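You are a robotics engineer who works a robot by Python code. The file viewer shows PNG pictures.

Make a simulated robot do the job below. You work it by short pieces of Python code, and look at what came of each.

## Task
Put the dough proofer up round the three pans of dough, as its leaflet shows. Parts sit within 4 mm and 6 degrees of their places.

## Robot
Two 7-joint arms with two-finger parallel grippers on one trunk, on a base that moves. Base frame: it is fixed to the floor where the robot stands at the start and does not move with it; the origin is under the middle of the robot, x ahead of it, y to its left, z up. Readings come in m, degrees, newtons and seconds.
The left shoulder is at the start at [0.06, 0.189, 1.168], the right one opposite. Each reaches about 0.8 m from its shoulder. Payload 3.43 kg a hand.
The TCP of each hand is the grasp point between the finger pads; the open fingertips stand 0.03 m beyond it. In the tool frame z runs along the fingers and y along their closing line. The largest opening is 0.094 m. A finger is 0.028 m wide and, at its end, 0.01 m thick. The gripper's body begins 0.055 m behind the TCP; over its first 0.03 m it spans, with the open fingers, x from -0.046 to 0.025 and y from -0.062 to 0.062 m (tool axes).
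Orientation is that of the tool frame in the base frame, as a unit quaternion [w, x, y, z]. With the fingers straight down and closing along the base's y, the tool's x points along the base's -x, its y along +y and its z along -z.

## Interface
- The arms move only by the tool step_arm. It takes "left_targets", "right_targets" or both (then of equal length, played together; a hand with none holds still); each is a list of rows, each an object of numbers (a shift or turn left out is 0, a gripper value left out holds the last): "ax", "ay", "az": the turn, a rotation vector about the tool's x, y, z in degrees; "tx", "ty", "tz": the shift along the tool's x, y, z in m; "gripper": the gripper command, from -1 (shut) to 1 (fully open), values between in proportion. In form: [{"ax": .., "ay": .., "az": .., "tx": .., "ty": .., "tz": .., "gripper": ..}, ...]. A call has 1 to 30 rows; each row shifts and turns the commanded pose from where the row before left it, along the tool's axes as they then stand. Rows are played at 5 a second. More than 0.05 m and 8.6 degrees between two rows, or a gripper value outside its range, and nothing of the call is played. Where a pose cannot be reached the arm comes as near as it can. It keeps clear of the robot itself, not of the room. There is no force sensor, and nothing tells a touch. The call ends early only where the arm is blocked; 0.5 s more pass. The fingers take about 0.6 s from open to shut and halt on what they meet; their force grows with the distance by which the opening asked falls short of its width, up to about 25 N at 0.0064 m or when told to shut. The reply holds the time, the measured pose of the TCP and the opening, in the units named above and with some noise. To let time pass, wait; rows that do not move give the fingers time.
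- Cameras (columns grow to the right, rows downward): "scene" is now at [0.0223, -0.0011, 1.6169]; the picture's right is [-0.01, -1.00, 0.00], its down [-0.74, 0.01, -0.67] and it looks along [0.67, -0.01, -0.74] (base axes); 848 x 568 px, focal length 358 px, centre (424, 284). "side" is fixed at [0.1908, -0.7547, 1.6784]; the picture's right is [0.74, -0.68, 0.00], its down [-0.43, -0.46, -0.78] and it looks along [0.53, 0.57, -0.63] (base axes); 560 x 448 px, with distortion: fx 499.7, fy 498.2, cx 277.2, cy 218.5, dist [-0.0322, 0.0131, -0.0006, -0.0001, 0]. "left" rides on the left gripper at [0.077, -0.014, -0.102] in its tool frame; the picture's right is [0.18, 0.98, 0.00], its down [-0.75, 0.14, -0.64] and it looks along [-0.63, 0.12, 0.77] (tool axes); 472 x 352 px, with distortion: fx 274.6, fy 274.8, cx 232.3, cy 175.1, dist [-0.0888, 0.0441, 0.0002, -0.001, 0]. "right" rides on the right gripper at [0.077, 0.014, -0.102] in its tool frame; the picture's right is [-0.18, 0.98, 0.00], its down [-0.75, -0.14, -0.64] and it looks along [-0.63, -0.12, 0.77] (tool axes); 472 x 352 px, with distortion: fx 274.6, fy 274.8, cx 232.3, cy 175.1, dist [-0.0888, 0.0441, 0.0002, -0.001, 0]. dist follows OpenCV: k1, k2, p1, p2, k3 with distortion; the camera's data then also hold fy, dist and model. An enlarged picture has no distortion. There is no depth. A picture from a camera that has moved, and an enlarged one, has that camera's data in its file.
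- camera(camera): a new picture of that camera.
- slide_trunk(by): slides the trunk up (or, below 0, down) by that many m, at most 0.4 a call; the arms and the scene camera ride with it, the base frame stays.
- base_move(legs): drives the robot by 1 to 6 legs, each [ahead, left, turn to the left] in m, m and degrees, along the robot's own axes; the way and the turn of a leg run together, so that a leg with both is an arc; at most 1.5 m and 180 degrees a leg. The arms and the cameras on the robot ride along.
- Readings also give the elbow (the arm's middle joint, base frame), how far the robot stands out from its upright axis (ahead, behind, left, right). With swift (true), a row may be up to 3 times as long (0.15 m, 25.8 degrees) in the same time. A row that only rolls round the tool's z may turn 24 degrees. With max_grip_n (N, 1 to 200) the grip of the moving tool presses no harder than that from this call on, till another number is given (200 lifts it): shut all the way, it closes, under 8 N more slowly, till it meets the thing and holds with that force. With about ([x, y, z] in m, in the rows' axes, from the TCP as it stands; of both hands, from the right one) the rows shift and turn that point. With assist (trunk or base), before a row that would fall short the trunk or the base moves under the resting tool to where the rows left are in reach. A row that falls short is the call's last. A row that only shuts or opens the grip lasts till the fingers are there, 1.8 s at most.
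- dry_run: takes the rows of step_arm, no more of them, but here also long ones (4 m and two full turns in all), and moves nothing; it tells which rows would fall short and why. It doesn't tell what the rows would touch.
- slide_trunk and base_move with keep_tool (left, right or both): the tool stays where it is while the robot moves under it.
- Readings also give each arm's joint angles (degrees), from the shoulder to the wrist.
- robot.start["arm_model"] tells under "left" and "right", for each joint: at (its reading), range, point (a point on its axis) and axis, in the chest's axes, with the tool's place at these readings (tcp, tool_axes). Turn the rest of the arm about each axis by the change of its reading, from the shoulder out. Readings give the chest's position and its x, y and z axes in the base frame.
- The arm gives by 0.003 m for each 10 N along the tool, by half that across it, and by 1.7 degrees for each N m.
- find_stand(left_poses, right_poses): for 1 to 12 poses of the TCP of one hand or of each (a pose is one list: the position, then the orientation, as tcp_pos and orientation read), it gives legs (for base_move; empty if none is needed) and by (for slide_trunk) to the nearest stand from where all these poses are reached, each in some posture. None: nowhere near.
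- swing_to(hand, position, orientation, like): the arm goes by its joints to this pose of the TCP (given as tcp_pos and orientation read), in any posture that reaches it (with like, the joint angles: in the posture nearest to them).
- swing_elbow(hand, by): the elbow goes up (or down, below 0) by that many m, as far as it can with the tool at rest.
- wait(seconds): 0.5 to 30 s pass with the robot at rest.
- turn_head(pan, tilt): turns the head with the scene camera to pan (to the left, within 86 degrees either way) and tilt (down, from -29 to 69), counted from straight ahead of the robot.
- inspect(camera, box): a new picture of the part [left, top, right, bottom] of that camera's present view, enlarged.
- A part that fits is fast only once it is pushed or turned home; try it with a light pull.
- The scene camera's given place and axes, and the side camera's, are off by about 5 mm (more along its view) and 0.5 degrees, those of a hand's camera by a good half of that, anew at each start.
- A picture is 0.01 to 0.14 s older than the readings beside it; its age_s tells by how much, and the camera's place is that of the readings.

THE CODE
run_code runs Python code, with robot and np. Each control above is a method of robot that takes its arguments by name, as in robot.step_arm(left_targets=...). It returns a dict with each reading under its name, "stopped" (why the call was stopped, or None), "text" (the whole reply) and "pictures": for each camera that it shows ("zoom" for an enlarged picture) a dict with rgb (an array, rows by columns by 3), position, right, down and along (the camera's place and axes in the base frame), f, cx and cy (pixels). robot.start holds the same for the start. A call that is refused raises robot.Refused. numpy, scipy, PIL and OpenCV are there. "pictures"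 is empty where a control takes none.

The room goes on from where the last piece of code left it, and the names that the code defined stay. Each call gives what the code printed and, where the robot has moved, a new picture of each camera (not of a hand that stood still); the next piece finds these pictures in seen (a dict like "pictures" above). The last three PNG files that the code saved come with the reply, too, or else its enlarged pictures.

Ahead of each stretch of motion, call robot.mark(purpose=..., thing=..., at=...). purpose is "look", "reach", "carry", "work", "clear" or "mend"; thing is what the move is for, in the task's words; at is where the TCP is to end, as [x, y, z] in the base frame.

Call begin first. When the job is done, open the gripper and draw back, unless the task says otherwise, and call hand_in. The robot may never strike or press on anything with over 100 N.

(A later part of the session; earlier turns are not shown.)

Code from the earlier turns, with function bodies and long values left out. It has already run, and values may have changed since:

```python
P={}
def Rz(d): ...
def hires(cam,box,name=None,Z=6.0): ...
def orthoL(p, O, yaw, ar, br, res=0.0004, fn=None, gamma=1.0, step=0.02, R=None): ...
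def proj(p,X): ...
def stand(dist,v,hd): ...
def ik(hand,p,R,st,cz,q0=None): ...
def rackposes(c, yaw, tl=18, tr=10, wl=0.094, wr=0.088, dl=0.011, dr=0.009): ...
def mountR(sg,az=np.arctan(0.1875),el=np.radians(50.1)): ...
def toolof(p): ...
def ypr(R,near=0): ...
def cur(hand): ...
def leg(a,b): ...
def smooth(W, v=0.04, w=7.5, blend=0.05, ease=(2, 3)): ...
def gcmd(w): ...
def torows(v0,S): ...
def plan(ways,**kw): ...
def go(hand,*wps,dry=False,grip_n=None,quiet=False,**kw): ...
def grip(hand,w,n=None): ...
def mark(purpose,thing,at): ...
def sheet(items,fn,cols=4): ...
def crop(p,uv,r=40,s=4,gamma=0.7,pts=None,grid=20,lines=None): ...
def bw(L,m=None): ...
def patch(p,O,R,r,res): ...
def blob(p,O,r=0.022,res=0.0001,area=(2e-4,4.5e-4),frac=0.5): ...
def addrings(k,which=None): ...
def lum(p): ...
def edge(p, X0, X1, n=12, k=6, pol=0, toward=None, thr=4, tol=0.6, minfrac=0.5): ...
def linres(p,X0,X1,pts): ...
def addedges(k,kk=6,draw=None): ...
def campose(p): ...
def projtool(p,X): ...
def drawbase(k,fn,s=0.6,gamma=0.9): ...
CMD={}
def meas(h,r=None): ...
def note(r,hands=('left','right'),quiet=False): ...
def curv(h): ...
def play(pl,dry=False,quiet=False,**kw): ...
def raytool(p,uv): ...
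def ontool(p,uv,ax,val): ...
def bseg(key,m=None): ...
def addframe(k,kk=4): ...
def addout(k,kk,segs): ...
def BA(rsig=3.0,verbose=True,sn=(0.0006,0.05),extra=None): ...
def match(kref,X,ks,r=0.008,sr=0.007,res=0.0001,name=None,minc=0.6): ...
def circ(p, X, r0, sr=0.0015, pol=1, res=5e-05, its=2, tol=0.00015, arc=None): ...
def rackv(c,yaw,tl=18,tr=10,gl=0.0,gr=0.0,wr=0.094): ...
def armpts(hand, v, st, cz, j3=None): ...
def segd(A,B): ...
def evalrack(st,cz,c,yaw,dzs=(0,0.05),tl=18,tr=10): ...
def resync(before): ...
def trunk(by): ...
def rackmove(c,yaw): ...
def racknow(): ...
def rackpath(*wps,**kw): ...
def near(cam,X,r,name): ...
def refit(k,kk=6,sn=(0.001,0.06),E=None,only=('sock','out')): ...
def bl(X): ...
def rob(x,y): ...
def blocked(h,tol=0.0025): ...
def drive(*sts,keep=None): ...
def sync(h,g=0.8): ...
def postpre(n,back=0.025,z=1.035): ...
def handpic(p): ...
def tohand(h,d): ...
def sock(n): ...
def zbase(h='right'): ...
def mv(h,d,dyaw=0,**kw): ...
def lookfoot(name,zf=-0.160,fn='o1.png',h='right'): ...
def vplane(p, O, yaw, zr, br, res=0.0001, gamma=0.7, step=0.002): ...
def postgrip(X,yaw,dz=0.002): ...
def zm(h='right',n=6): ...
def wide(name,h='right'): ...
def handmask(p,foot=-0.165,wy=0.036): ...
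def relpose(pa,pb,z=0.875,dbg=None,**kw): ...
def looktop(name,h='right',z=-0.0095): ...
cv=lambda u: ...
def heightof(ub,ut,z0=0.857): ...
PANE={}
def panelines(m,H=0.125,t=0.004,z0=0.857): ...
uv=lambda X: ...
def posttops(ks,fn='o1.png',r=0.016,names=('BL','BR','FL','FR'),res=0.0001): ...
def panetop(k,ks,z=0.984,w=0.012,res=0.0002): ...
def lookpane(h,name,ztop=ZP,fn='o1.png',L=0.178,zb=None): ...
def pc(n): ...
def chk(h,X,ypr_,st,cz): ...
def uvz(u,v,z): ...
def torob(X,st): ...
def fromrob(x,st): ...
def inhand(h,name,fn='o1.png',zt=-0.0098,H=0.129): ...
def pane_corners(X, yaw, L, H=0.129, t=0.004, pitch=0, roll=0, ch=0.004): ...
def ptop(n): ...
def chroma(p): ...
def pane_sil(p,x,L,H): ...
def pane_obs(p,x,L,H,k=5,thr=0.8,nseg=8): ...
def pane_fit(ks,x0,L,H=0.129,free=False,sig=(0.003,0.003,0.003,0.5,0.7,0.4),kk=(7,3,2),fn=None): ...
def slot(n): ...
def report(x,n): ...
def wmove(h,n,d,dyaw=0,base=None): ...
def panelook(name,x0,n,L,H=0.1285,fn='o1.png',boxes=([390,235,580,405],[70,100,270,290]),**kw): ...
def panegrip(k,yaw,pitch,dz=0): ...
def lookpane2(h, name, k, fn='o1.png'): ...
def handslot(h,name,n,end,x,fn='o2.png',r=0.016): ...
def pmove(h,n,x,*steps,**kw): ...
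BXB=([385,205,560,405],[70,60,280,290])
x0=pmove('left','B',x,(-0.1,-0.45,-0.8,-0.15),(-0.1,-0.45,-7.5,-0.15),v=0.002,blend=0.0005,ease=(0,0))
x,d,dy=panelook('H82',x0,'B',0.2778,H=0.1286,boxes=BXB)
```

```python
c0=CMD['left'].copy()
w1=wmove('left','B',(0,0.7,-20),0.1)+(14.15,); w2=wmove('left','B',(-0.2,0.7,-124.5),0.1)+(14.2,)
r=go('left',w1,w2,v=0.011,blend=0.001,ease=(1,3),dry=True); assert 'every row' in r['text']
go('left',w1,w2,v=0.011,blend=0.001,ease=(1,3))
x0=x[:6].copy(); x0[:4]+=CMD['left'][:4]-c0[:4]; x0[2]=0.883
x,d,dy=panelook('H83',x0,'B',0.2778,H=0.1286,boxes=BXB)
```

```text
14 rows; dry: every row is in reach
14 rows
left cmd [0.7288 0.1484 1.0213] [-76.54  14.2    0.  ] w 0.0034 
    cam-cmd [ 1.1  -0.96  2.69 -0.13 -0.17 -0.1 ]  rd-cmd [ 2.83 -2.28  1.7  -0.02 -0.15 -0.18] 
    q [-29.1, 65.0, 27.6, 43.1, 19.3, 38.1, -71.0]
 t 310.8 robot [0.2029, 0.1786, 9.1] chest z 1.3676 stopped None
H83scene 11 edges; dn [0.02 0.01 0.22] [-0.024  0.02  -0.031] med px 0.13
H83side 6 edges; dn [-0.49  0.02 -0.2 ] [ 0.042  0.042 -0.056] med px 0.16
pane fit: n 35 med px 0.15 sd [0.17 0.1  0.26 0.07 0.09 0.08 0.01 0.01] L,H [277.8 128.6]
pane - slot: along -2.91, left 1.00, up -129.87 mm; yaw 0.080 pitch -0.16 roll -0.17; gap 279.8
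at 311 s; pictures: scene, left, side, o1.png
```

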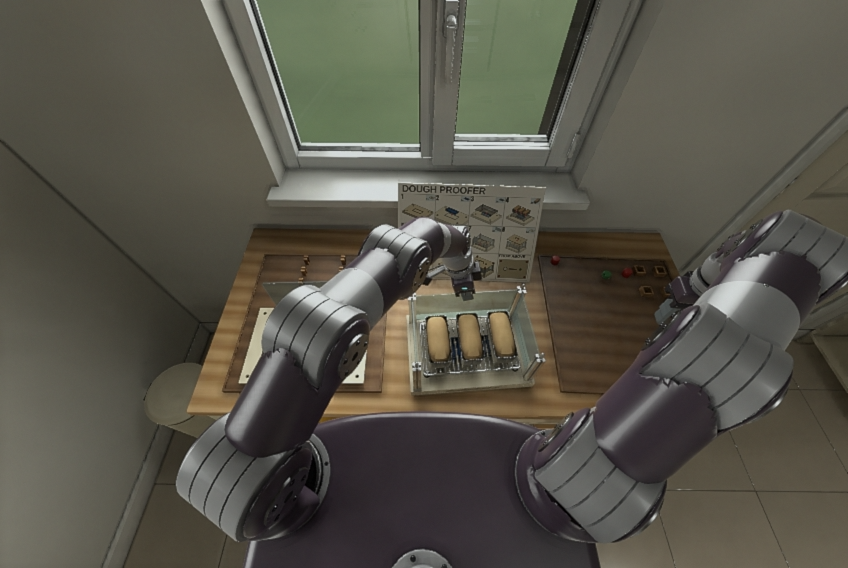

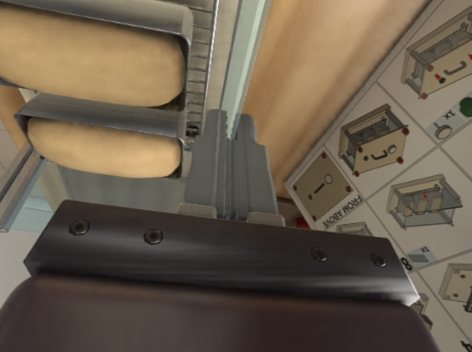

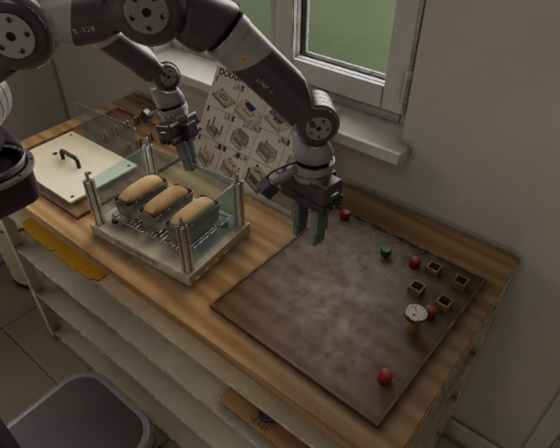

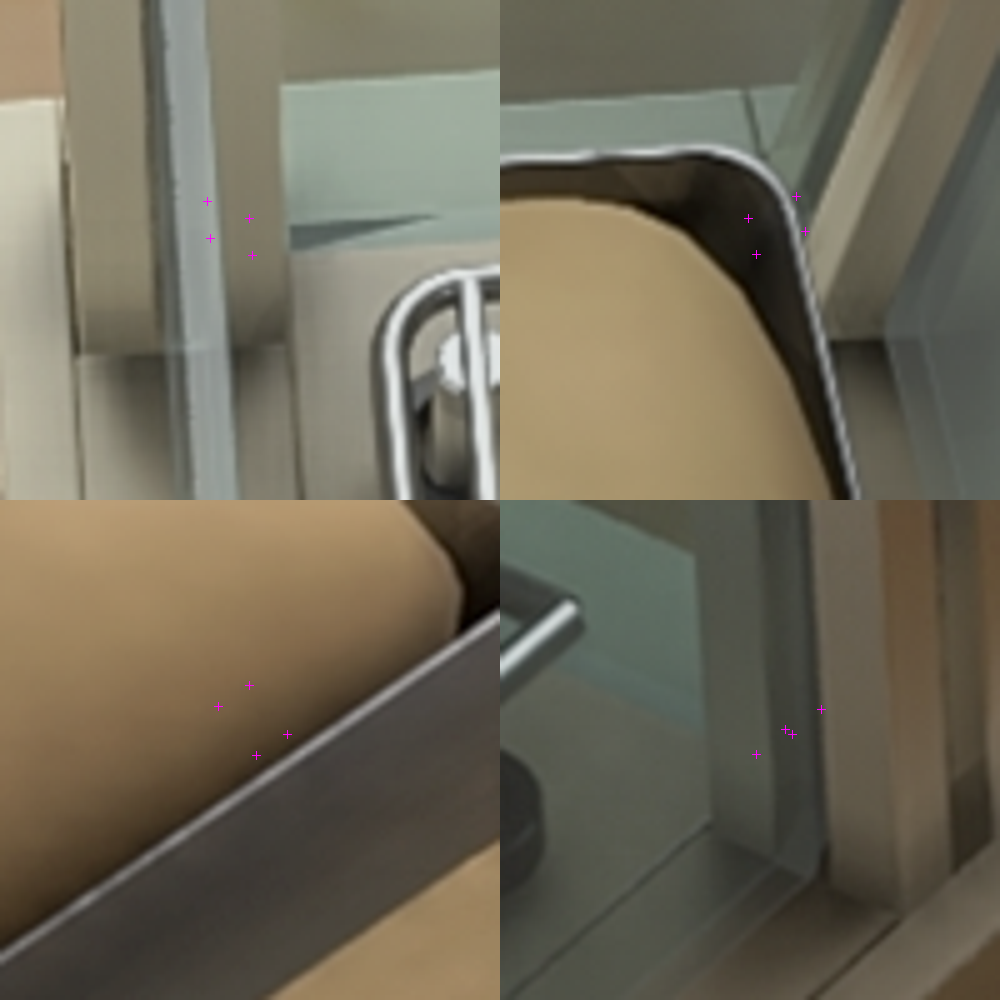

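```python
c=CMD['left'].copy(); mark('clear','long pane',(c[0],c[1],1.09))
grip('left',0.032)
PANE['B']['x'][2]=0.8574
G=panegrip('B',-79.1,0); print(G)
pl=plan({'left':[(c[0],c[1],1.092),(0.72,0.36,1.098,-78,6),(G[0],G[1]-0.03,1.072,-79.1,0),(G[0],G[1],1.055,-79.1,0),(G[0],G[1],G[2]+0.034,-79.1,0)]},v=0.036,blend=0.013)
print(pl['left'][1].round(3)); r=play(pl,dry=True); assert 'every row' in r['text']
mark('reach','long pane',G); play(pl)
lookpane2('left','H84left','B')
```

```text
left cmd [0.7288 0.1484 1.0213] [-76.54  14.2    0.  ] w 0.0315 
    cam-cmd [ 2.15 -0.73  2.19 -0.19 -0.17  0.28]  rd-cmd [ 2.03 -1.48  1.3  -0.24 -0.34  0.28] 
    q [-29.2, 64.8, 27.9, 43.2, 19.1, 37.3, -70.9]
 t 311.3 robot [0.2029, 0.1786, 9.1] chest z 1.3675 stopped None
[0.7162 0.5669 0.9963]
[[  0.729   0.148   1.033 -76.539  14.2     0.      0.032]
 [  0.729   0.148   1.057 -76.539  14.2     0.      0.032]
 [  0.729   0.154   1.09  -76.575  14.      0.      0.032]
 [  0.727   0.189   1.093 -76.817  12.643   0.      0.032]
 [  0.726   0.224   1.094 -77.061  11.273   0.      0.032]
 [  0.724   0.259   1.095 -77.305   9.904   0.      0.032]
 [  0.723   0.295   1.096 -77.549   8.534   0.      0.032]
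 [  0.721   0.33    1.097 -77.793   7.164   0.      0.032]
 [  0.72    0.365   1.097 -78.032   5.826   0.      0.032]
 [  0.719   0.4     1.092 -78.251   4.632   0.      0.032]
 [  0.718   0.435   1.087 -78.469   3.444   0.      0.032]
 [  0.718   0.47    1.082 -78.686   2.257   0.      0.032]
 [  0.717   0.505   1.077 -78.904   1.069   0.      0.032]
 [  0.716   0.54    1.07  -79.09    0.055   0.      0.032]
 [  0.716   0.562   1.056 -79.1     0.      0.      0.032]
 [  0.716   0.567   1.039 -79.1     0.      0.      0.032]
 [  0.716   0.567   1.03  -79.1     0.      0.      0.032]]
17 rows; dry: every row is in reach
17 rows
left cmd [0.7162 0.5669 1.0303] [-79.1   0.    0. ] w 0.0315 
    cam-cmd [ 1.06 -1.67  2.06 -0.29  0.2  -0.03]  rd-cmd [ 1.32 -2.18  3.2  -0.19  0.16 -0.02] 
    q [12.8, 63.3, 26.5, 45.1, 0.3, 45.1, -101.2]
 t 315.7 robot [0.2029, 0.1786, 9.1] chest z 1.3675 stopped None
expected centre [-1.8341 -0.7303] yaw 0.281592606507175 height over edge 46.631500661379555
at 316 s; pictures: scene, left, side, o1.png, o2.png
```

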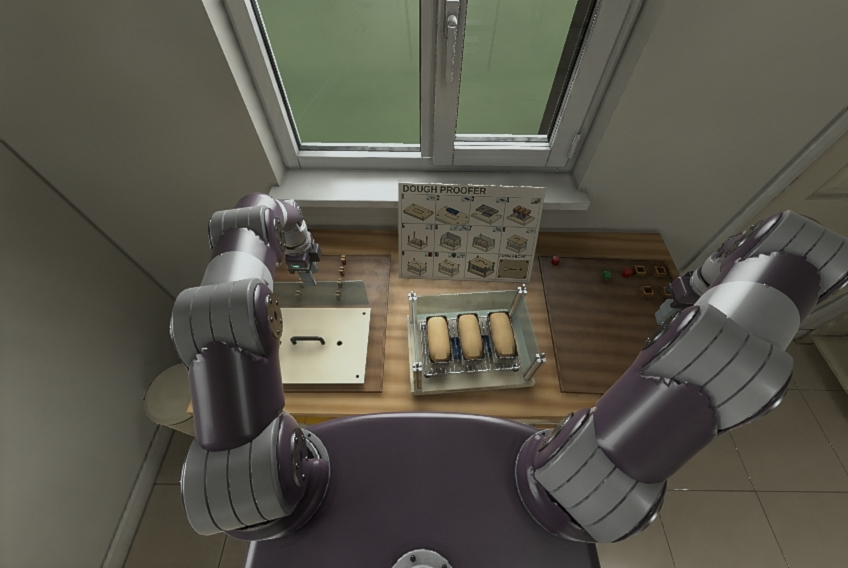

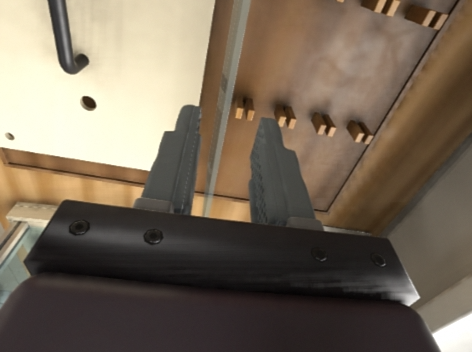

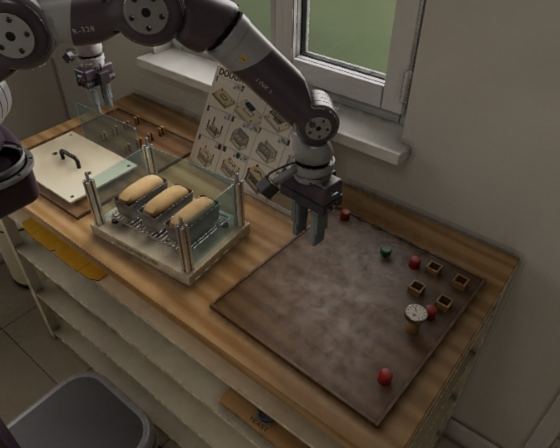

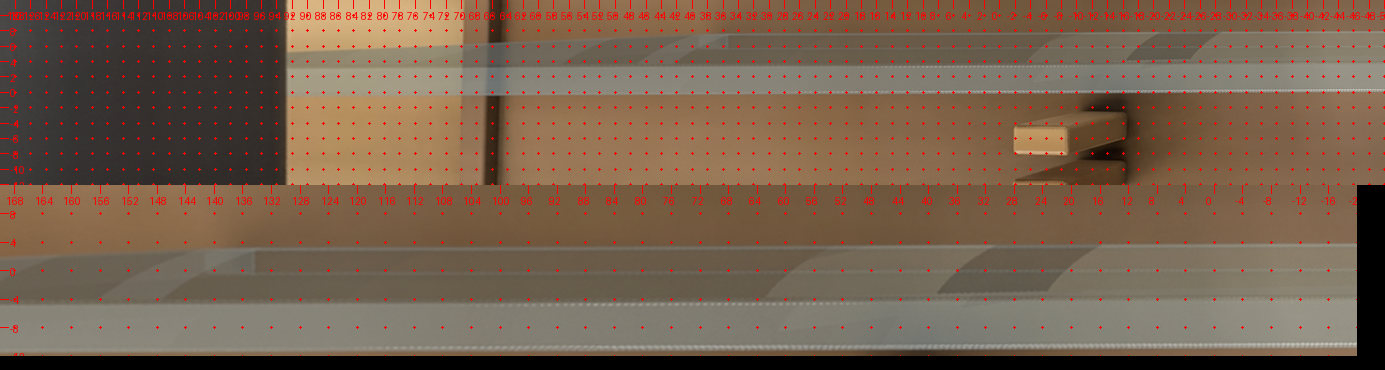

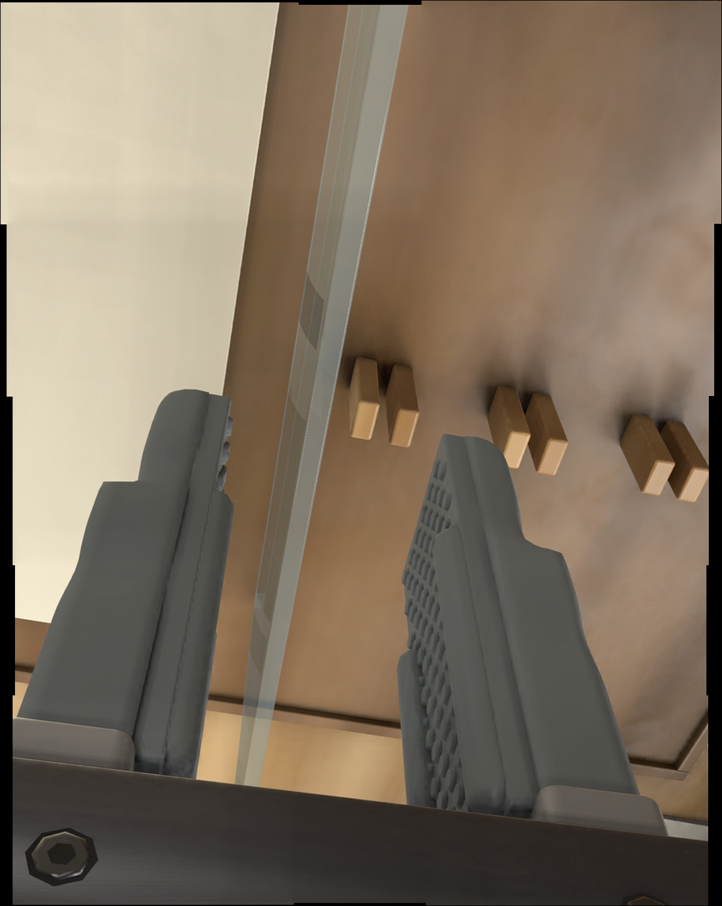

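```python
go('left',mv('left',(-1,-1.7,-16),0.25),mv('left',(-1,-1.7,-35.8),0.25),v=0.012,blend=0.004)
lookpane2('left','H85left','B')
hires('scene',[390,270,560,405],'H85scene'); hires('side',[70,130,270,290],'H85side'); refit('H85scene'); refit('H85side')
posttops(['H85scene','H85side'],'o2.png')
```

```text
6 rows
left cmd [0.7143 0.5675 0.9945] [-78.85   0.     0.  ] w 0.0315 
    cam-cmd [-0.24 -1.1   2.37  0.02  0.22 -0.08]  rd-cmd [-0.12 -1.04  2.1   0.05 -0.02 -0.16] 
    q [13.0, 69.6, 25.3, 41.5, 0.2, 43.6, -100.8]
 t 317.2 robot [0.2029, 0.1786, 9.1] chest z 1.3675 stopped None
expected centre [-0.0189  2.1464] yaw -0.28491750105102653 height over edge 10.437785405536747
H85scene 10 edges; dn [-0.1  -0.05  0.23] [-0.018  0.021 -0.013] med px 0.11
H85side 6 edges; dn [-0.39  0.05 -0.13] [ 0.031  0.037 -0.043] med px 0.08
at 317 s; pictures: scene, left, side, o1.png, o2.png
```

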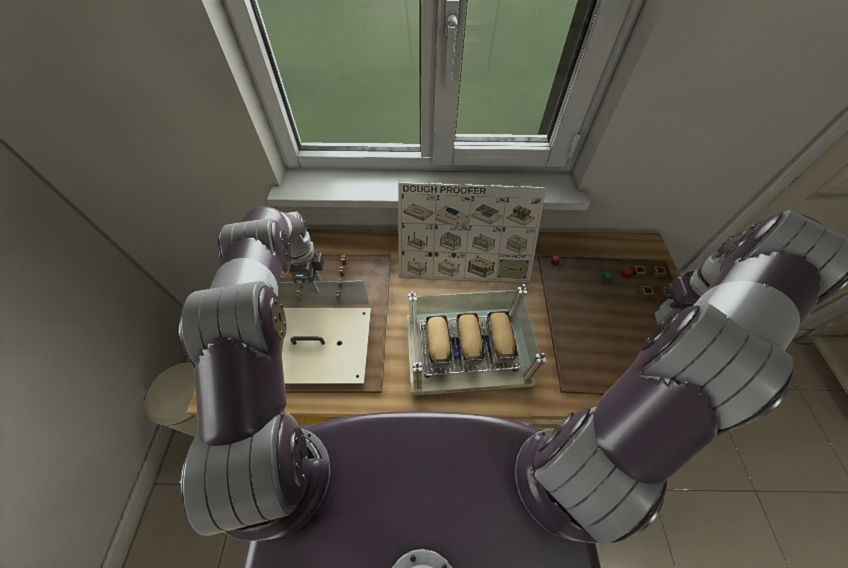

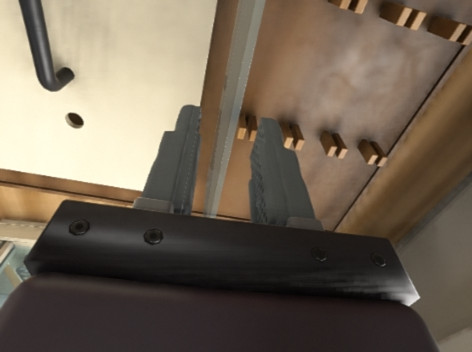

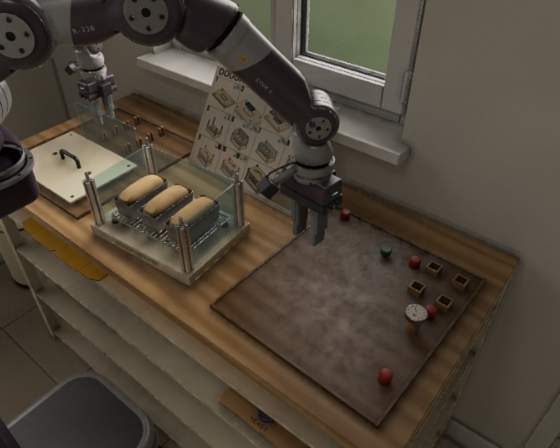

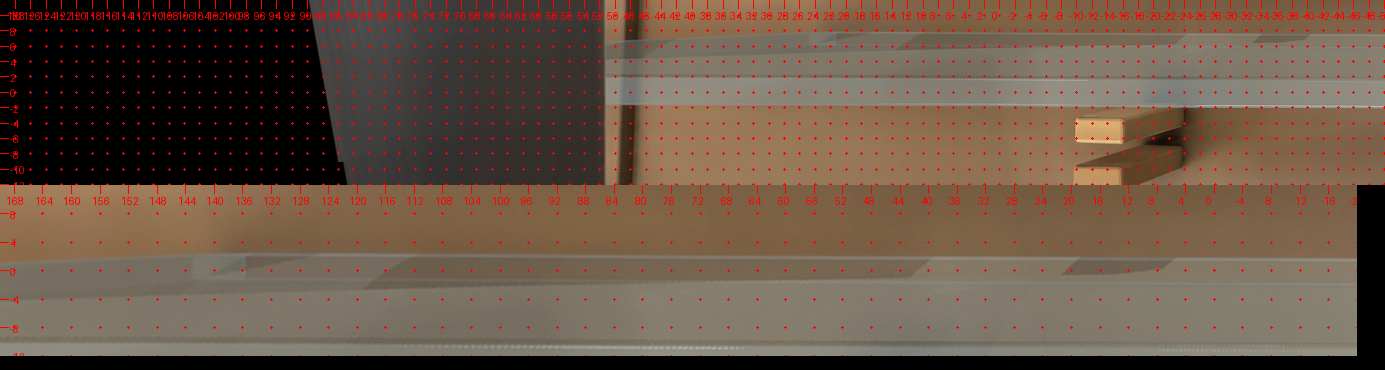

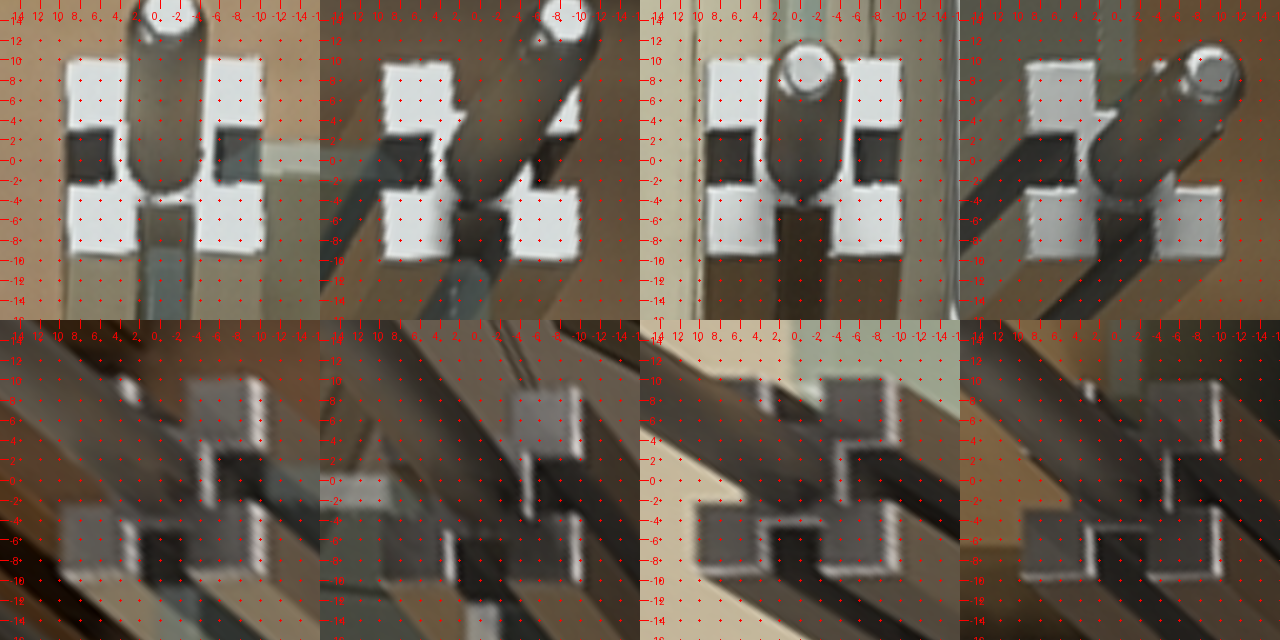

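```python
grip('left',0,n=25)
c=CMD['left'].copy(); sc,sy,_=slot('F'); T=sc-Rz(sy)@np.array([0.0015,0,0]); print(sc,sy)
pl=plan({'left':[(c[0],c[1],1.11),(0.65,0.50,1.19),(T[0]+0.012,T[1]+0.05,1.192,sy),(T[0],T[1],1.19,sy),(T[0],T[1],1.181)]},v=0.03,w=6,blend=0.016)
r=play(pl,dry=True); assert 'every row' in r['text']
mark('carry','long pane',(T[0],T[1],1.022)); play(pl)
a,b=meas('left'); Tm=(a+b)/2; x0=np.r_[Tm[:3]+Rz(Tm[3])@np.array([0.0005,0,-0.139]),Tm[3],0,0]
BXF=([385,270,580,405],[50,90,280,290])
x,d,dy=panelook('H86',x0,'F',0.2778,H=0.1286,boxes=BXF,free=True)
```

```text
left cmd [0.7143 0.5675 0.9945] [-78.85   0.     0.  ] w 0.0036 
    cam-cmd [ 0.9  -0.78  2.74  0.01  0.13 -0.15]  rd-cmd [ 0.08 -1.54  2.3   0.05  0.13 -0.34] 
    q [12.9, 69.7, 25.2, 41.5, 0.2, 43.8, -100.8]
 t 317.7 robot [0.2029, 0.1786, 9.1] chest z 1.3675 stopped None
[0.5458 0.0991 1.0128] -76.58971436023678
25 rows; dry: every row is in reach
25 rows
left cmd [0.5455 0.1006 1.181 ] [-76.59   0.     0.  ] w 0.0036 
    cam-cmd [ 1.91 -0.57  0.38  0.12  0.1  -0.23]  rd-cmd [ 0.55 -2.31  1.5   0.08  0.14 -0.18] 
    q [-50.3, 21.1, 37.4, 80.4, 0.3, 41.0, -35.3]
 t 323.2 robot [0.2029, 0.1786, 9.1] chest z 1.3664 stopped None
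H86scene 7 edges; dn [-0.26 -0.21  0.4 ] [-0.007  0.005 -0.033] med px 0.08
H86side 6 edges; dn [-0.4   0.04 -0.15] [ 0.034  0.037 -0.048] med px 0.08
pane fit: n 61 med px 0.13 sd [0.09 0.07 0.15 0.02 0.04 0.08 0.08 0.23] L,H [277.64 128.51]
pane - slot: along 1.12, left -0.26, up 30.17 mm; yaw -0.142 pitch -0.05 roll -0.26; gap 280.2
at 323 s; pictures: scene, left, side, o1.png
```

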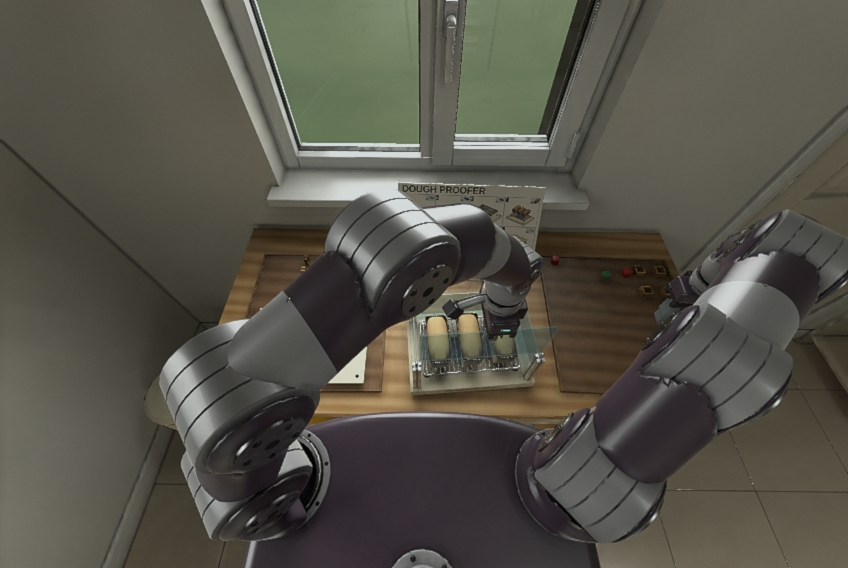

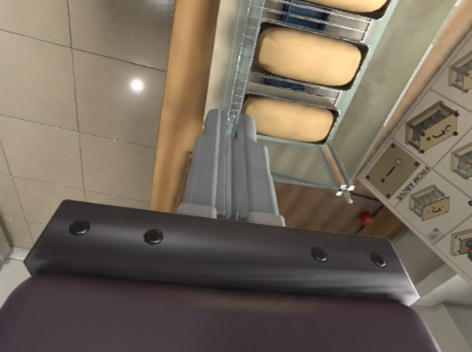

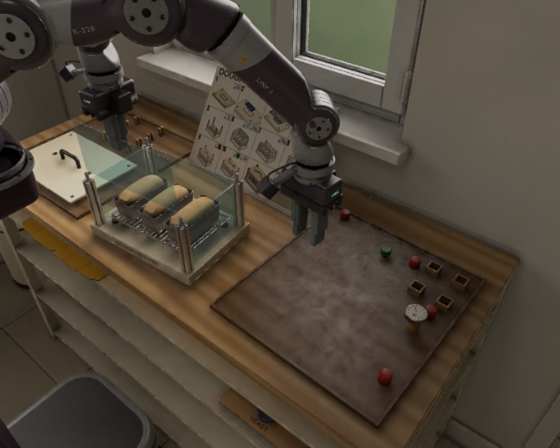

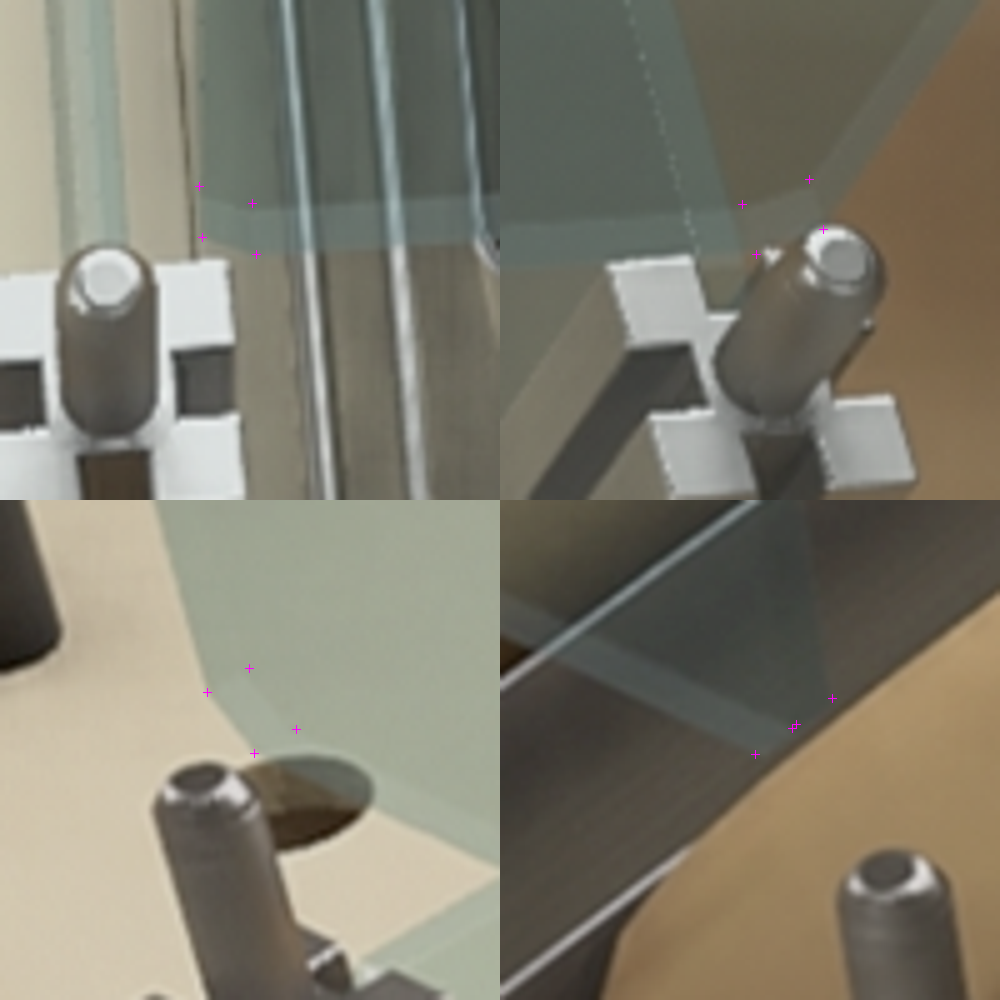

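```python
x0=pmove('left','F',x,(-1.1,0.2,-8,0.08),(-1.1,0.2,-27,0.08),v=0.008,blend=0.002)
x,d,dy=panelook('H87',x0,'F',0.2777,H=0.1286,boxes=BXF)
if abs(d[1])+abs(np.radians(dy))*137<0.65 and abs(d[0])<1.2:
    x0=pmove('left','F',x,(-d[0]*0.7,-d[1]*0.7,-d[2]-6,0),v=0.003,ease=(0,0))
    x,d,dy=panelook('H88',x0,'F',0.2777,H=0.1286,boxes=BXF)
```

```text
6 rows
left cmd [0.5454 0.1017 1.154 ] [-76.51   0.     0.  ] w 0.0036 
    cam-cmd [ 0.59 -1.6   2.98 -0.    0.07 -0.06]  rd-cmd [ 1.91 -1.43  1.9  -0.    0.05 -0.25] 
    q [-50.1, 23.8, 38.9, 79.6, 0.3, 37.6, -35.5]
 t 324.9 robot [0.2029, 0.1786, 9.1] chest z 1.3664 stopped None
H87scene 6 edges; dn [-0.24 -0.13  0.39] [-0.005  0.003 -0.036] med px 0.07
H87side 6 edges; dn [-0.4   0.04 -0.15] [ 0.034  0.037 -0.048] med px 0.09
pane fit: n 60 med px 0.1 sd [0.06 0.06 0.09 0.02 0.04 0.04 0.01 0.01] L,H [277.7 128.6]
pane - slot: along -0.85, left 0.56, up 4.34 mm; yaw -0.139 pitch -0.06 roll -0.16; gap 280.2
at 325 s; pictures: scene, left, side, o1.png
```

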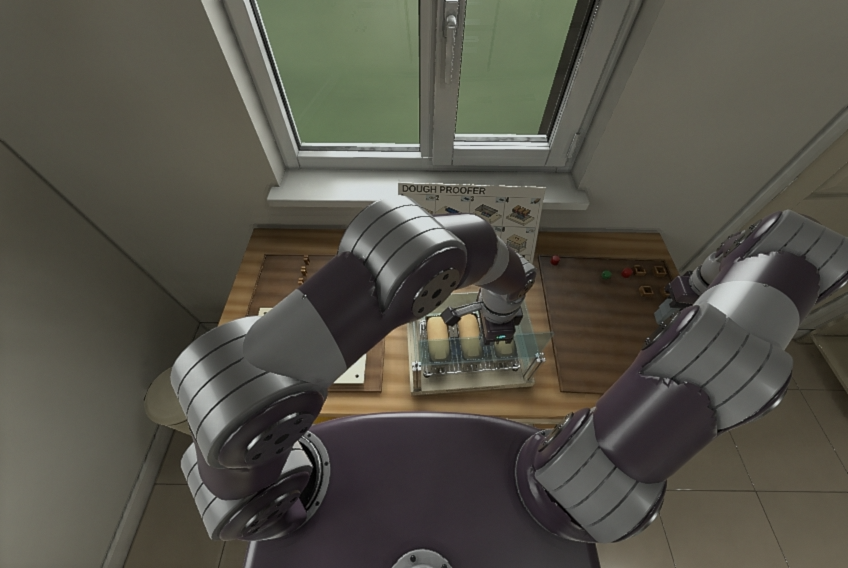

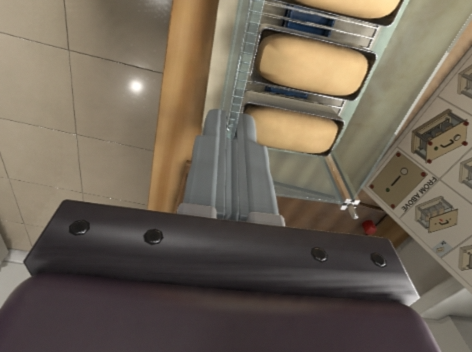

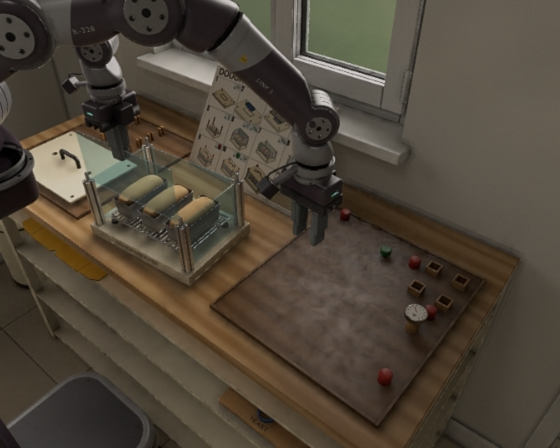

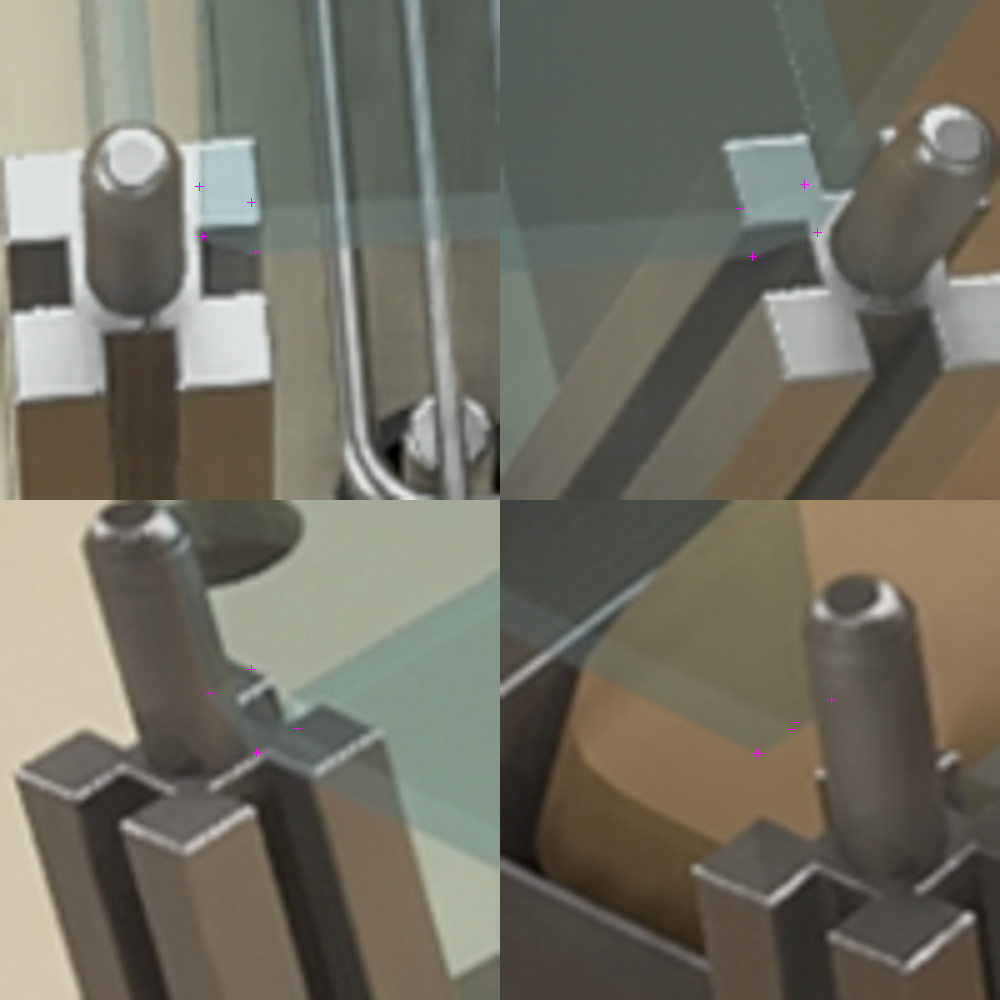

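```python
x0=pmove('left','F',x,(0.6,-0.5,-2.5,0.05),v=0.002,ease=(0,0))
x,d,dy=panelook('H88',x0,'F',0.2777,H=0.1286,boxes=BXF)
if abs(d[1])+abs(np.radians(dy))*137<0.75 and abs(d[0])<1.5:
    x0=pmove('left','F',x,(-d[0]*0.6,-d[1]*0.6,-d[2]-6,0),v=0.003,ease=(0,0))
    x,d,dy=panelook('H89',x0,'F',0.2777,H=0.1286,boxes=BXF)
```

```text
2 rows
left cmd [0.545  0.101  1.1515] [-76.46   0.     0.  ] w 0.0036 
    cam-cmd [ 0.73 -1.73  1.78 -0.13  0.16 -0.15]  rd-cmd [ 0.55 -1.93  2.8  -0.05  0.05 -0.25] 
    q [-50.2, 24.0, 39.1, 79.6, 0.3, 37.3, -35.4]
 t 325.7 robot [0.2029, 0.1786, 9.1] chest z 1.3664 stopped None
H88scene 6 edges; dn [-0.25 -0.16  0.36] [-0.003  0.006 -0.041] med px 0.05
H88side 6 edges; dn [-0.42  0.03 -0.15] [ 0.035  0.037 -0.049] med px 0.08
pane fit: n 60 med px 0.1 sd [0.06 0.06 0.09 0.02 0.04 0.04 0.01 0.01] L,H [277.7 128.6]
pane - slot: along -0.47, left -0.55, up 1.66 mm; yaw -0.138 pitch -0.08 roll -0.17; gap 280.2
at 326 s; pictures: scene, side, o1.png
```

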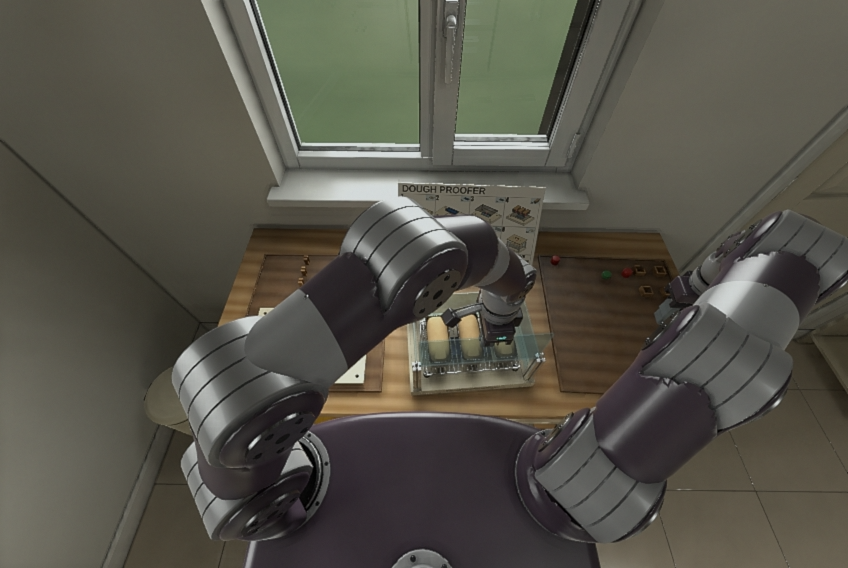

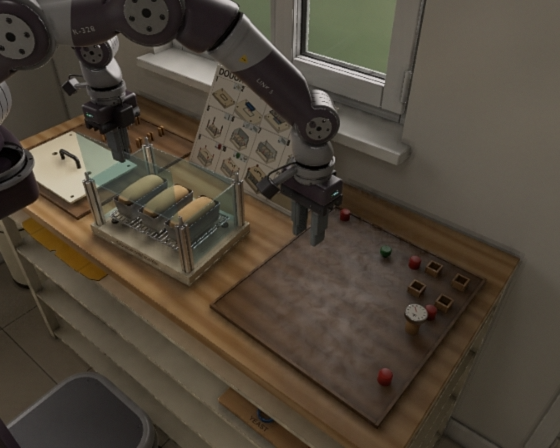

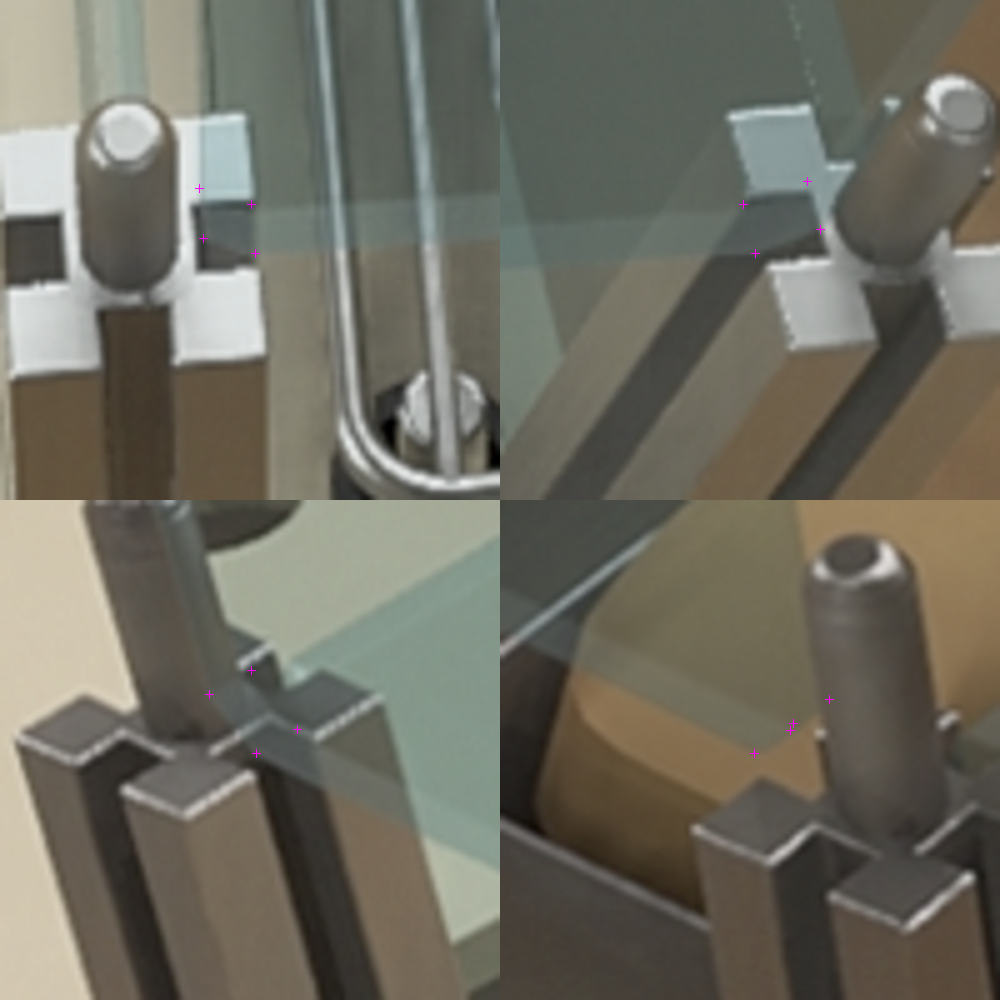

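```python
x0=pmove('left','F',x,(0.2,0.35,-0.8,0.03),(0.2,0.35,-7.7,0.03),v=0.002,blend=0.0005,ease=(0,0))
x,d,dy=panelook('H89',x0,'F',0.2777,H=0.1286,boxes=BXF)
```

```text
4 rows
left cmd [0.5454 0.1009 1.1438] [-76.43   0.     0.  ] w 0.0036 
    cam-cmd [ 0.88 -1.58  2.24 -0.07  0.15 -0.24]  rd-cmd [-0.03 -2.81  0.8  -0.08  0.05 -0.25] 
    q [-50.2, 25.3, 39.4, 79.0, 0.3, 36.3, -35.4]
 t 326.8 robot [0.2029, 0.1786, 9.1] chest z 1.3663 stopped None
H89scene 6 edges; dn [-0.25 -0.14  0.39] [-0.005  0.004 -0.036] med px 0.03
H89side 6 edges; dn [-0.41  0.04 -0.15] [ 0.034  0.037 -0.048] med px 0.07
pane fit: n 60 med px 0.14 sd [0.07 0.07 0.09 0.02 0.04 0.04 0.01 0.01] L,H [277.7 128.6]
pane - slot: along 0.21, left 0.11, up -7.28 mm; yaw -0.139 pitch -0.10 roll -0.19; gap 280.2
at 327 s; pictures: scene, left, side, o1.png
```

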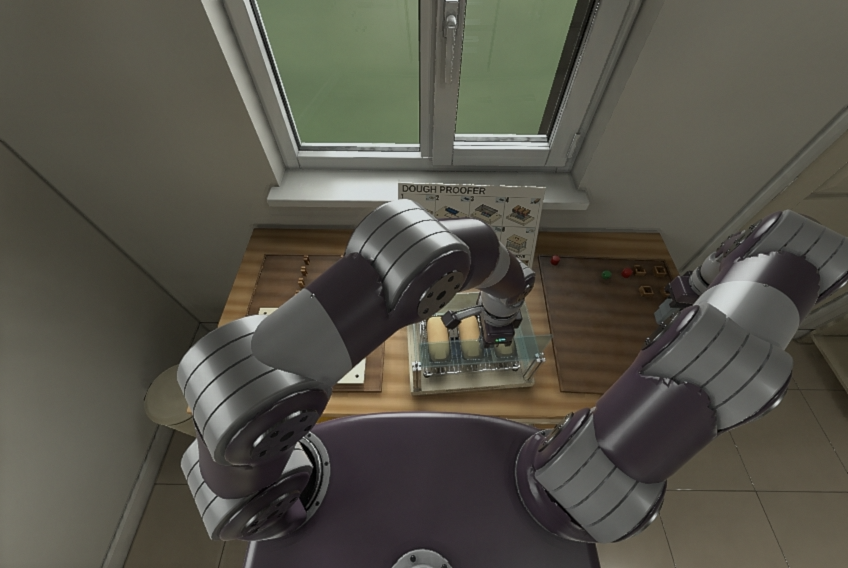

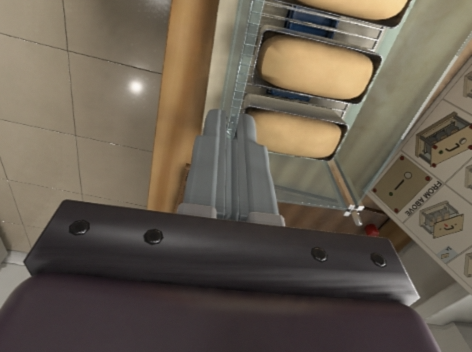

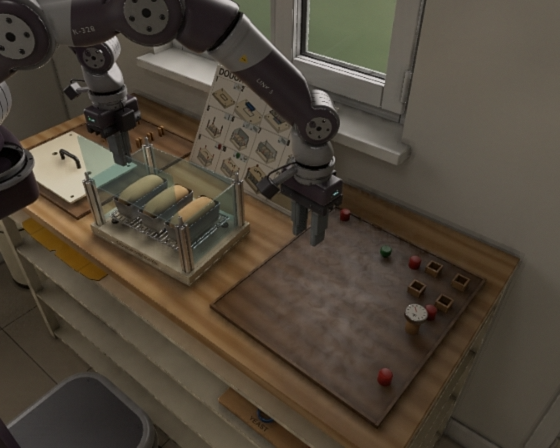

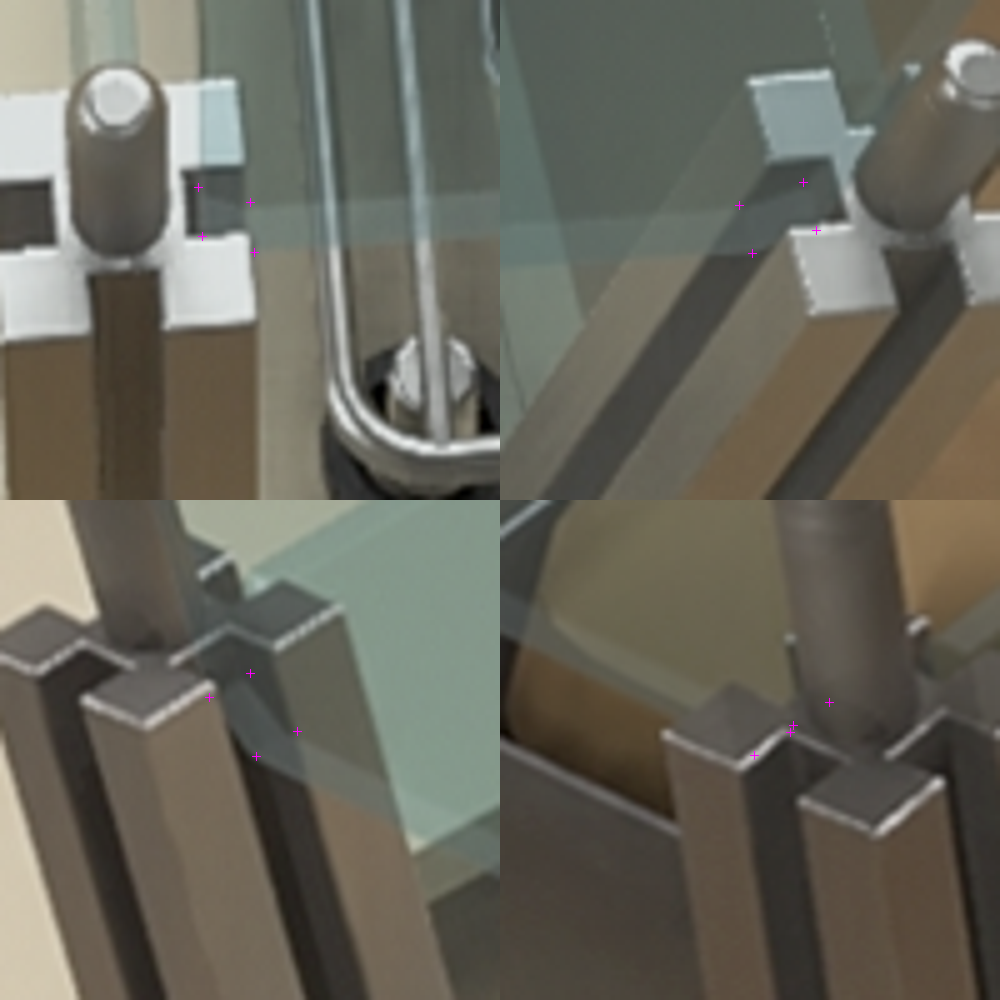

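```python
r=go('left',wmove('left','F',(-0.2,-0.3,-123.8),0.05),v=0.011,ease=(1,3),dry=True); assert 'every row' in r['text']
x0=pmove('left','F',x,(-0.2,-0.3,-123.8,0.05),v=0.011,ease=(1,3)); x0[2]=0.883
x,d,dy=panelook('H90',x0,'F',0.2777,H=0.1286,boxes=BXF)
hires('side',[0,120,150,220],'H90sideL'); P['H90sideL']['dn']=P['H90side']['dn'].copy()
LID=dict(c=np.array([0.582,0.560]),yaw=9.1,z=0.877)
O=np.r_[LID['c'],LID['z']]
sheet([orthoL(P[k],O,LID['yaw'],(-0.12,0.12),(-0.17,0.17),0.0005,None,gamma=1,step=0.01) for k in('H69sceneL','H90sideL','H65left','H60right')],'o2.png',2)
```

```text
14 rows; dry: every row is in reach
14 rows
left cmd [0.5451 0.101  1.02  ] [-76.38   0.     0.  ] w 0.0036 
    cam-cmd [ 2.05 -2.62  3.06 -0.08  0.02  0.12]  rd-cmd [ 1.51 -3.24  3.2  -0.13  0.02  0.16] 
    q [-50.4, 43.3, 42.7, 69.3, -0.1, 24.5, -34.9]
 t 329.8 robot [0.2029, 0.1786, 9.1] chest z 1.3665 stopped None
H90scene 5 edges; dn [-0.16 -0.21  0.1 ] [-0.005  0.007 -0.042] med px 0.06
H90side 6 edges; dn [-0.49  0.01 -0.2 ] [ 0.042  0.041 -0.058] med px 0.1
pane fit: n 42 med px 0.09 sd [0.08 0.21 0.2  0.03 0.06 0.04 0.01 0.01] L,H [277.7 128.6]
pane - slot: along 1.96, left -0.06, up -129.01 mm; yaw 0.018 pitch -0.16 roll -0.07; gap 280.2
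at 330 s; pictures: scene, left, side, o1.png, o2.png
```

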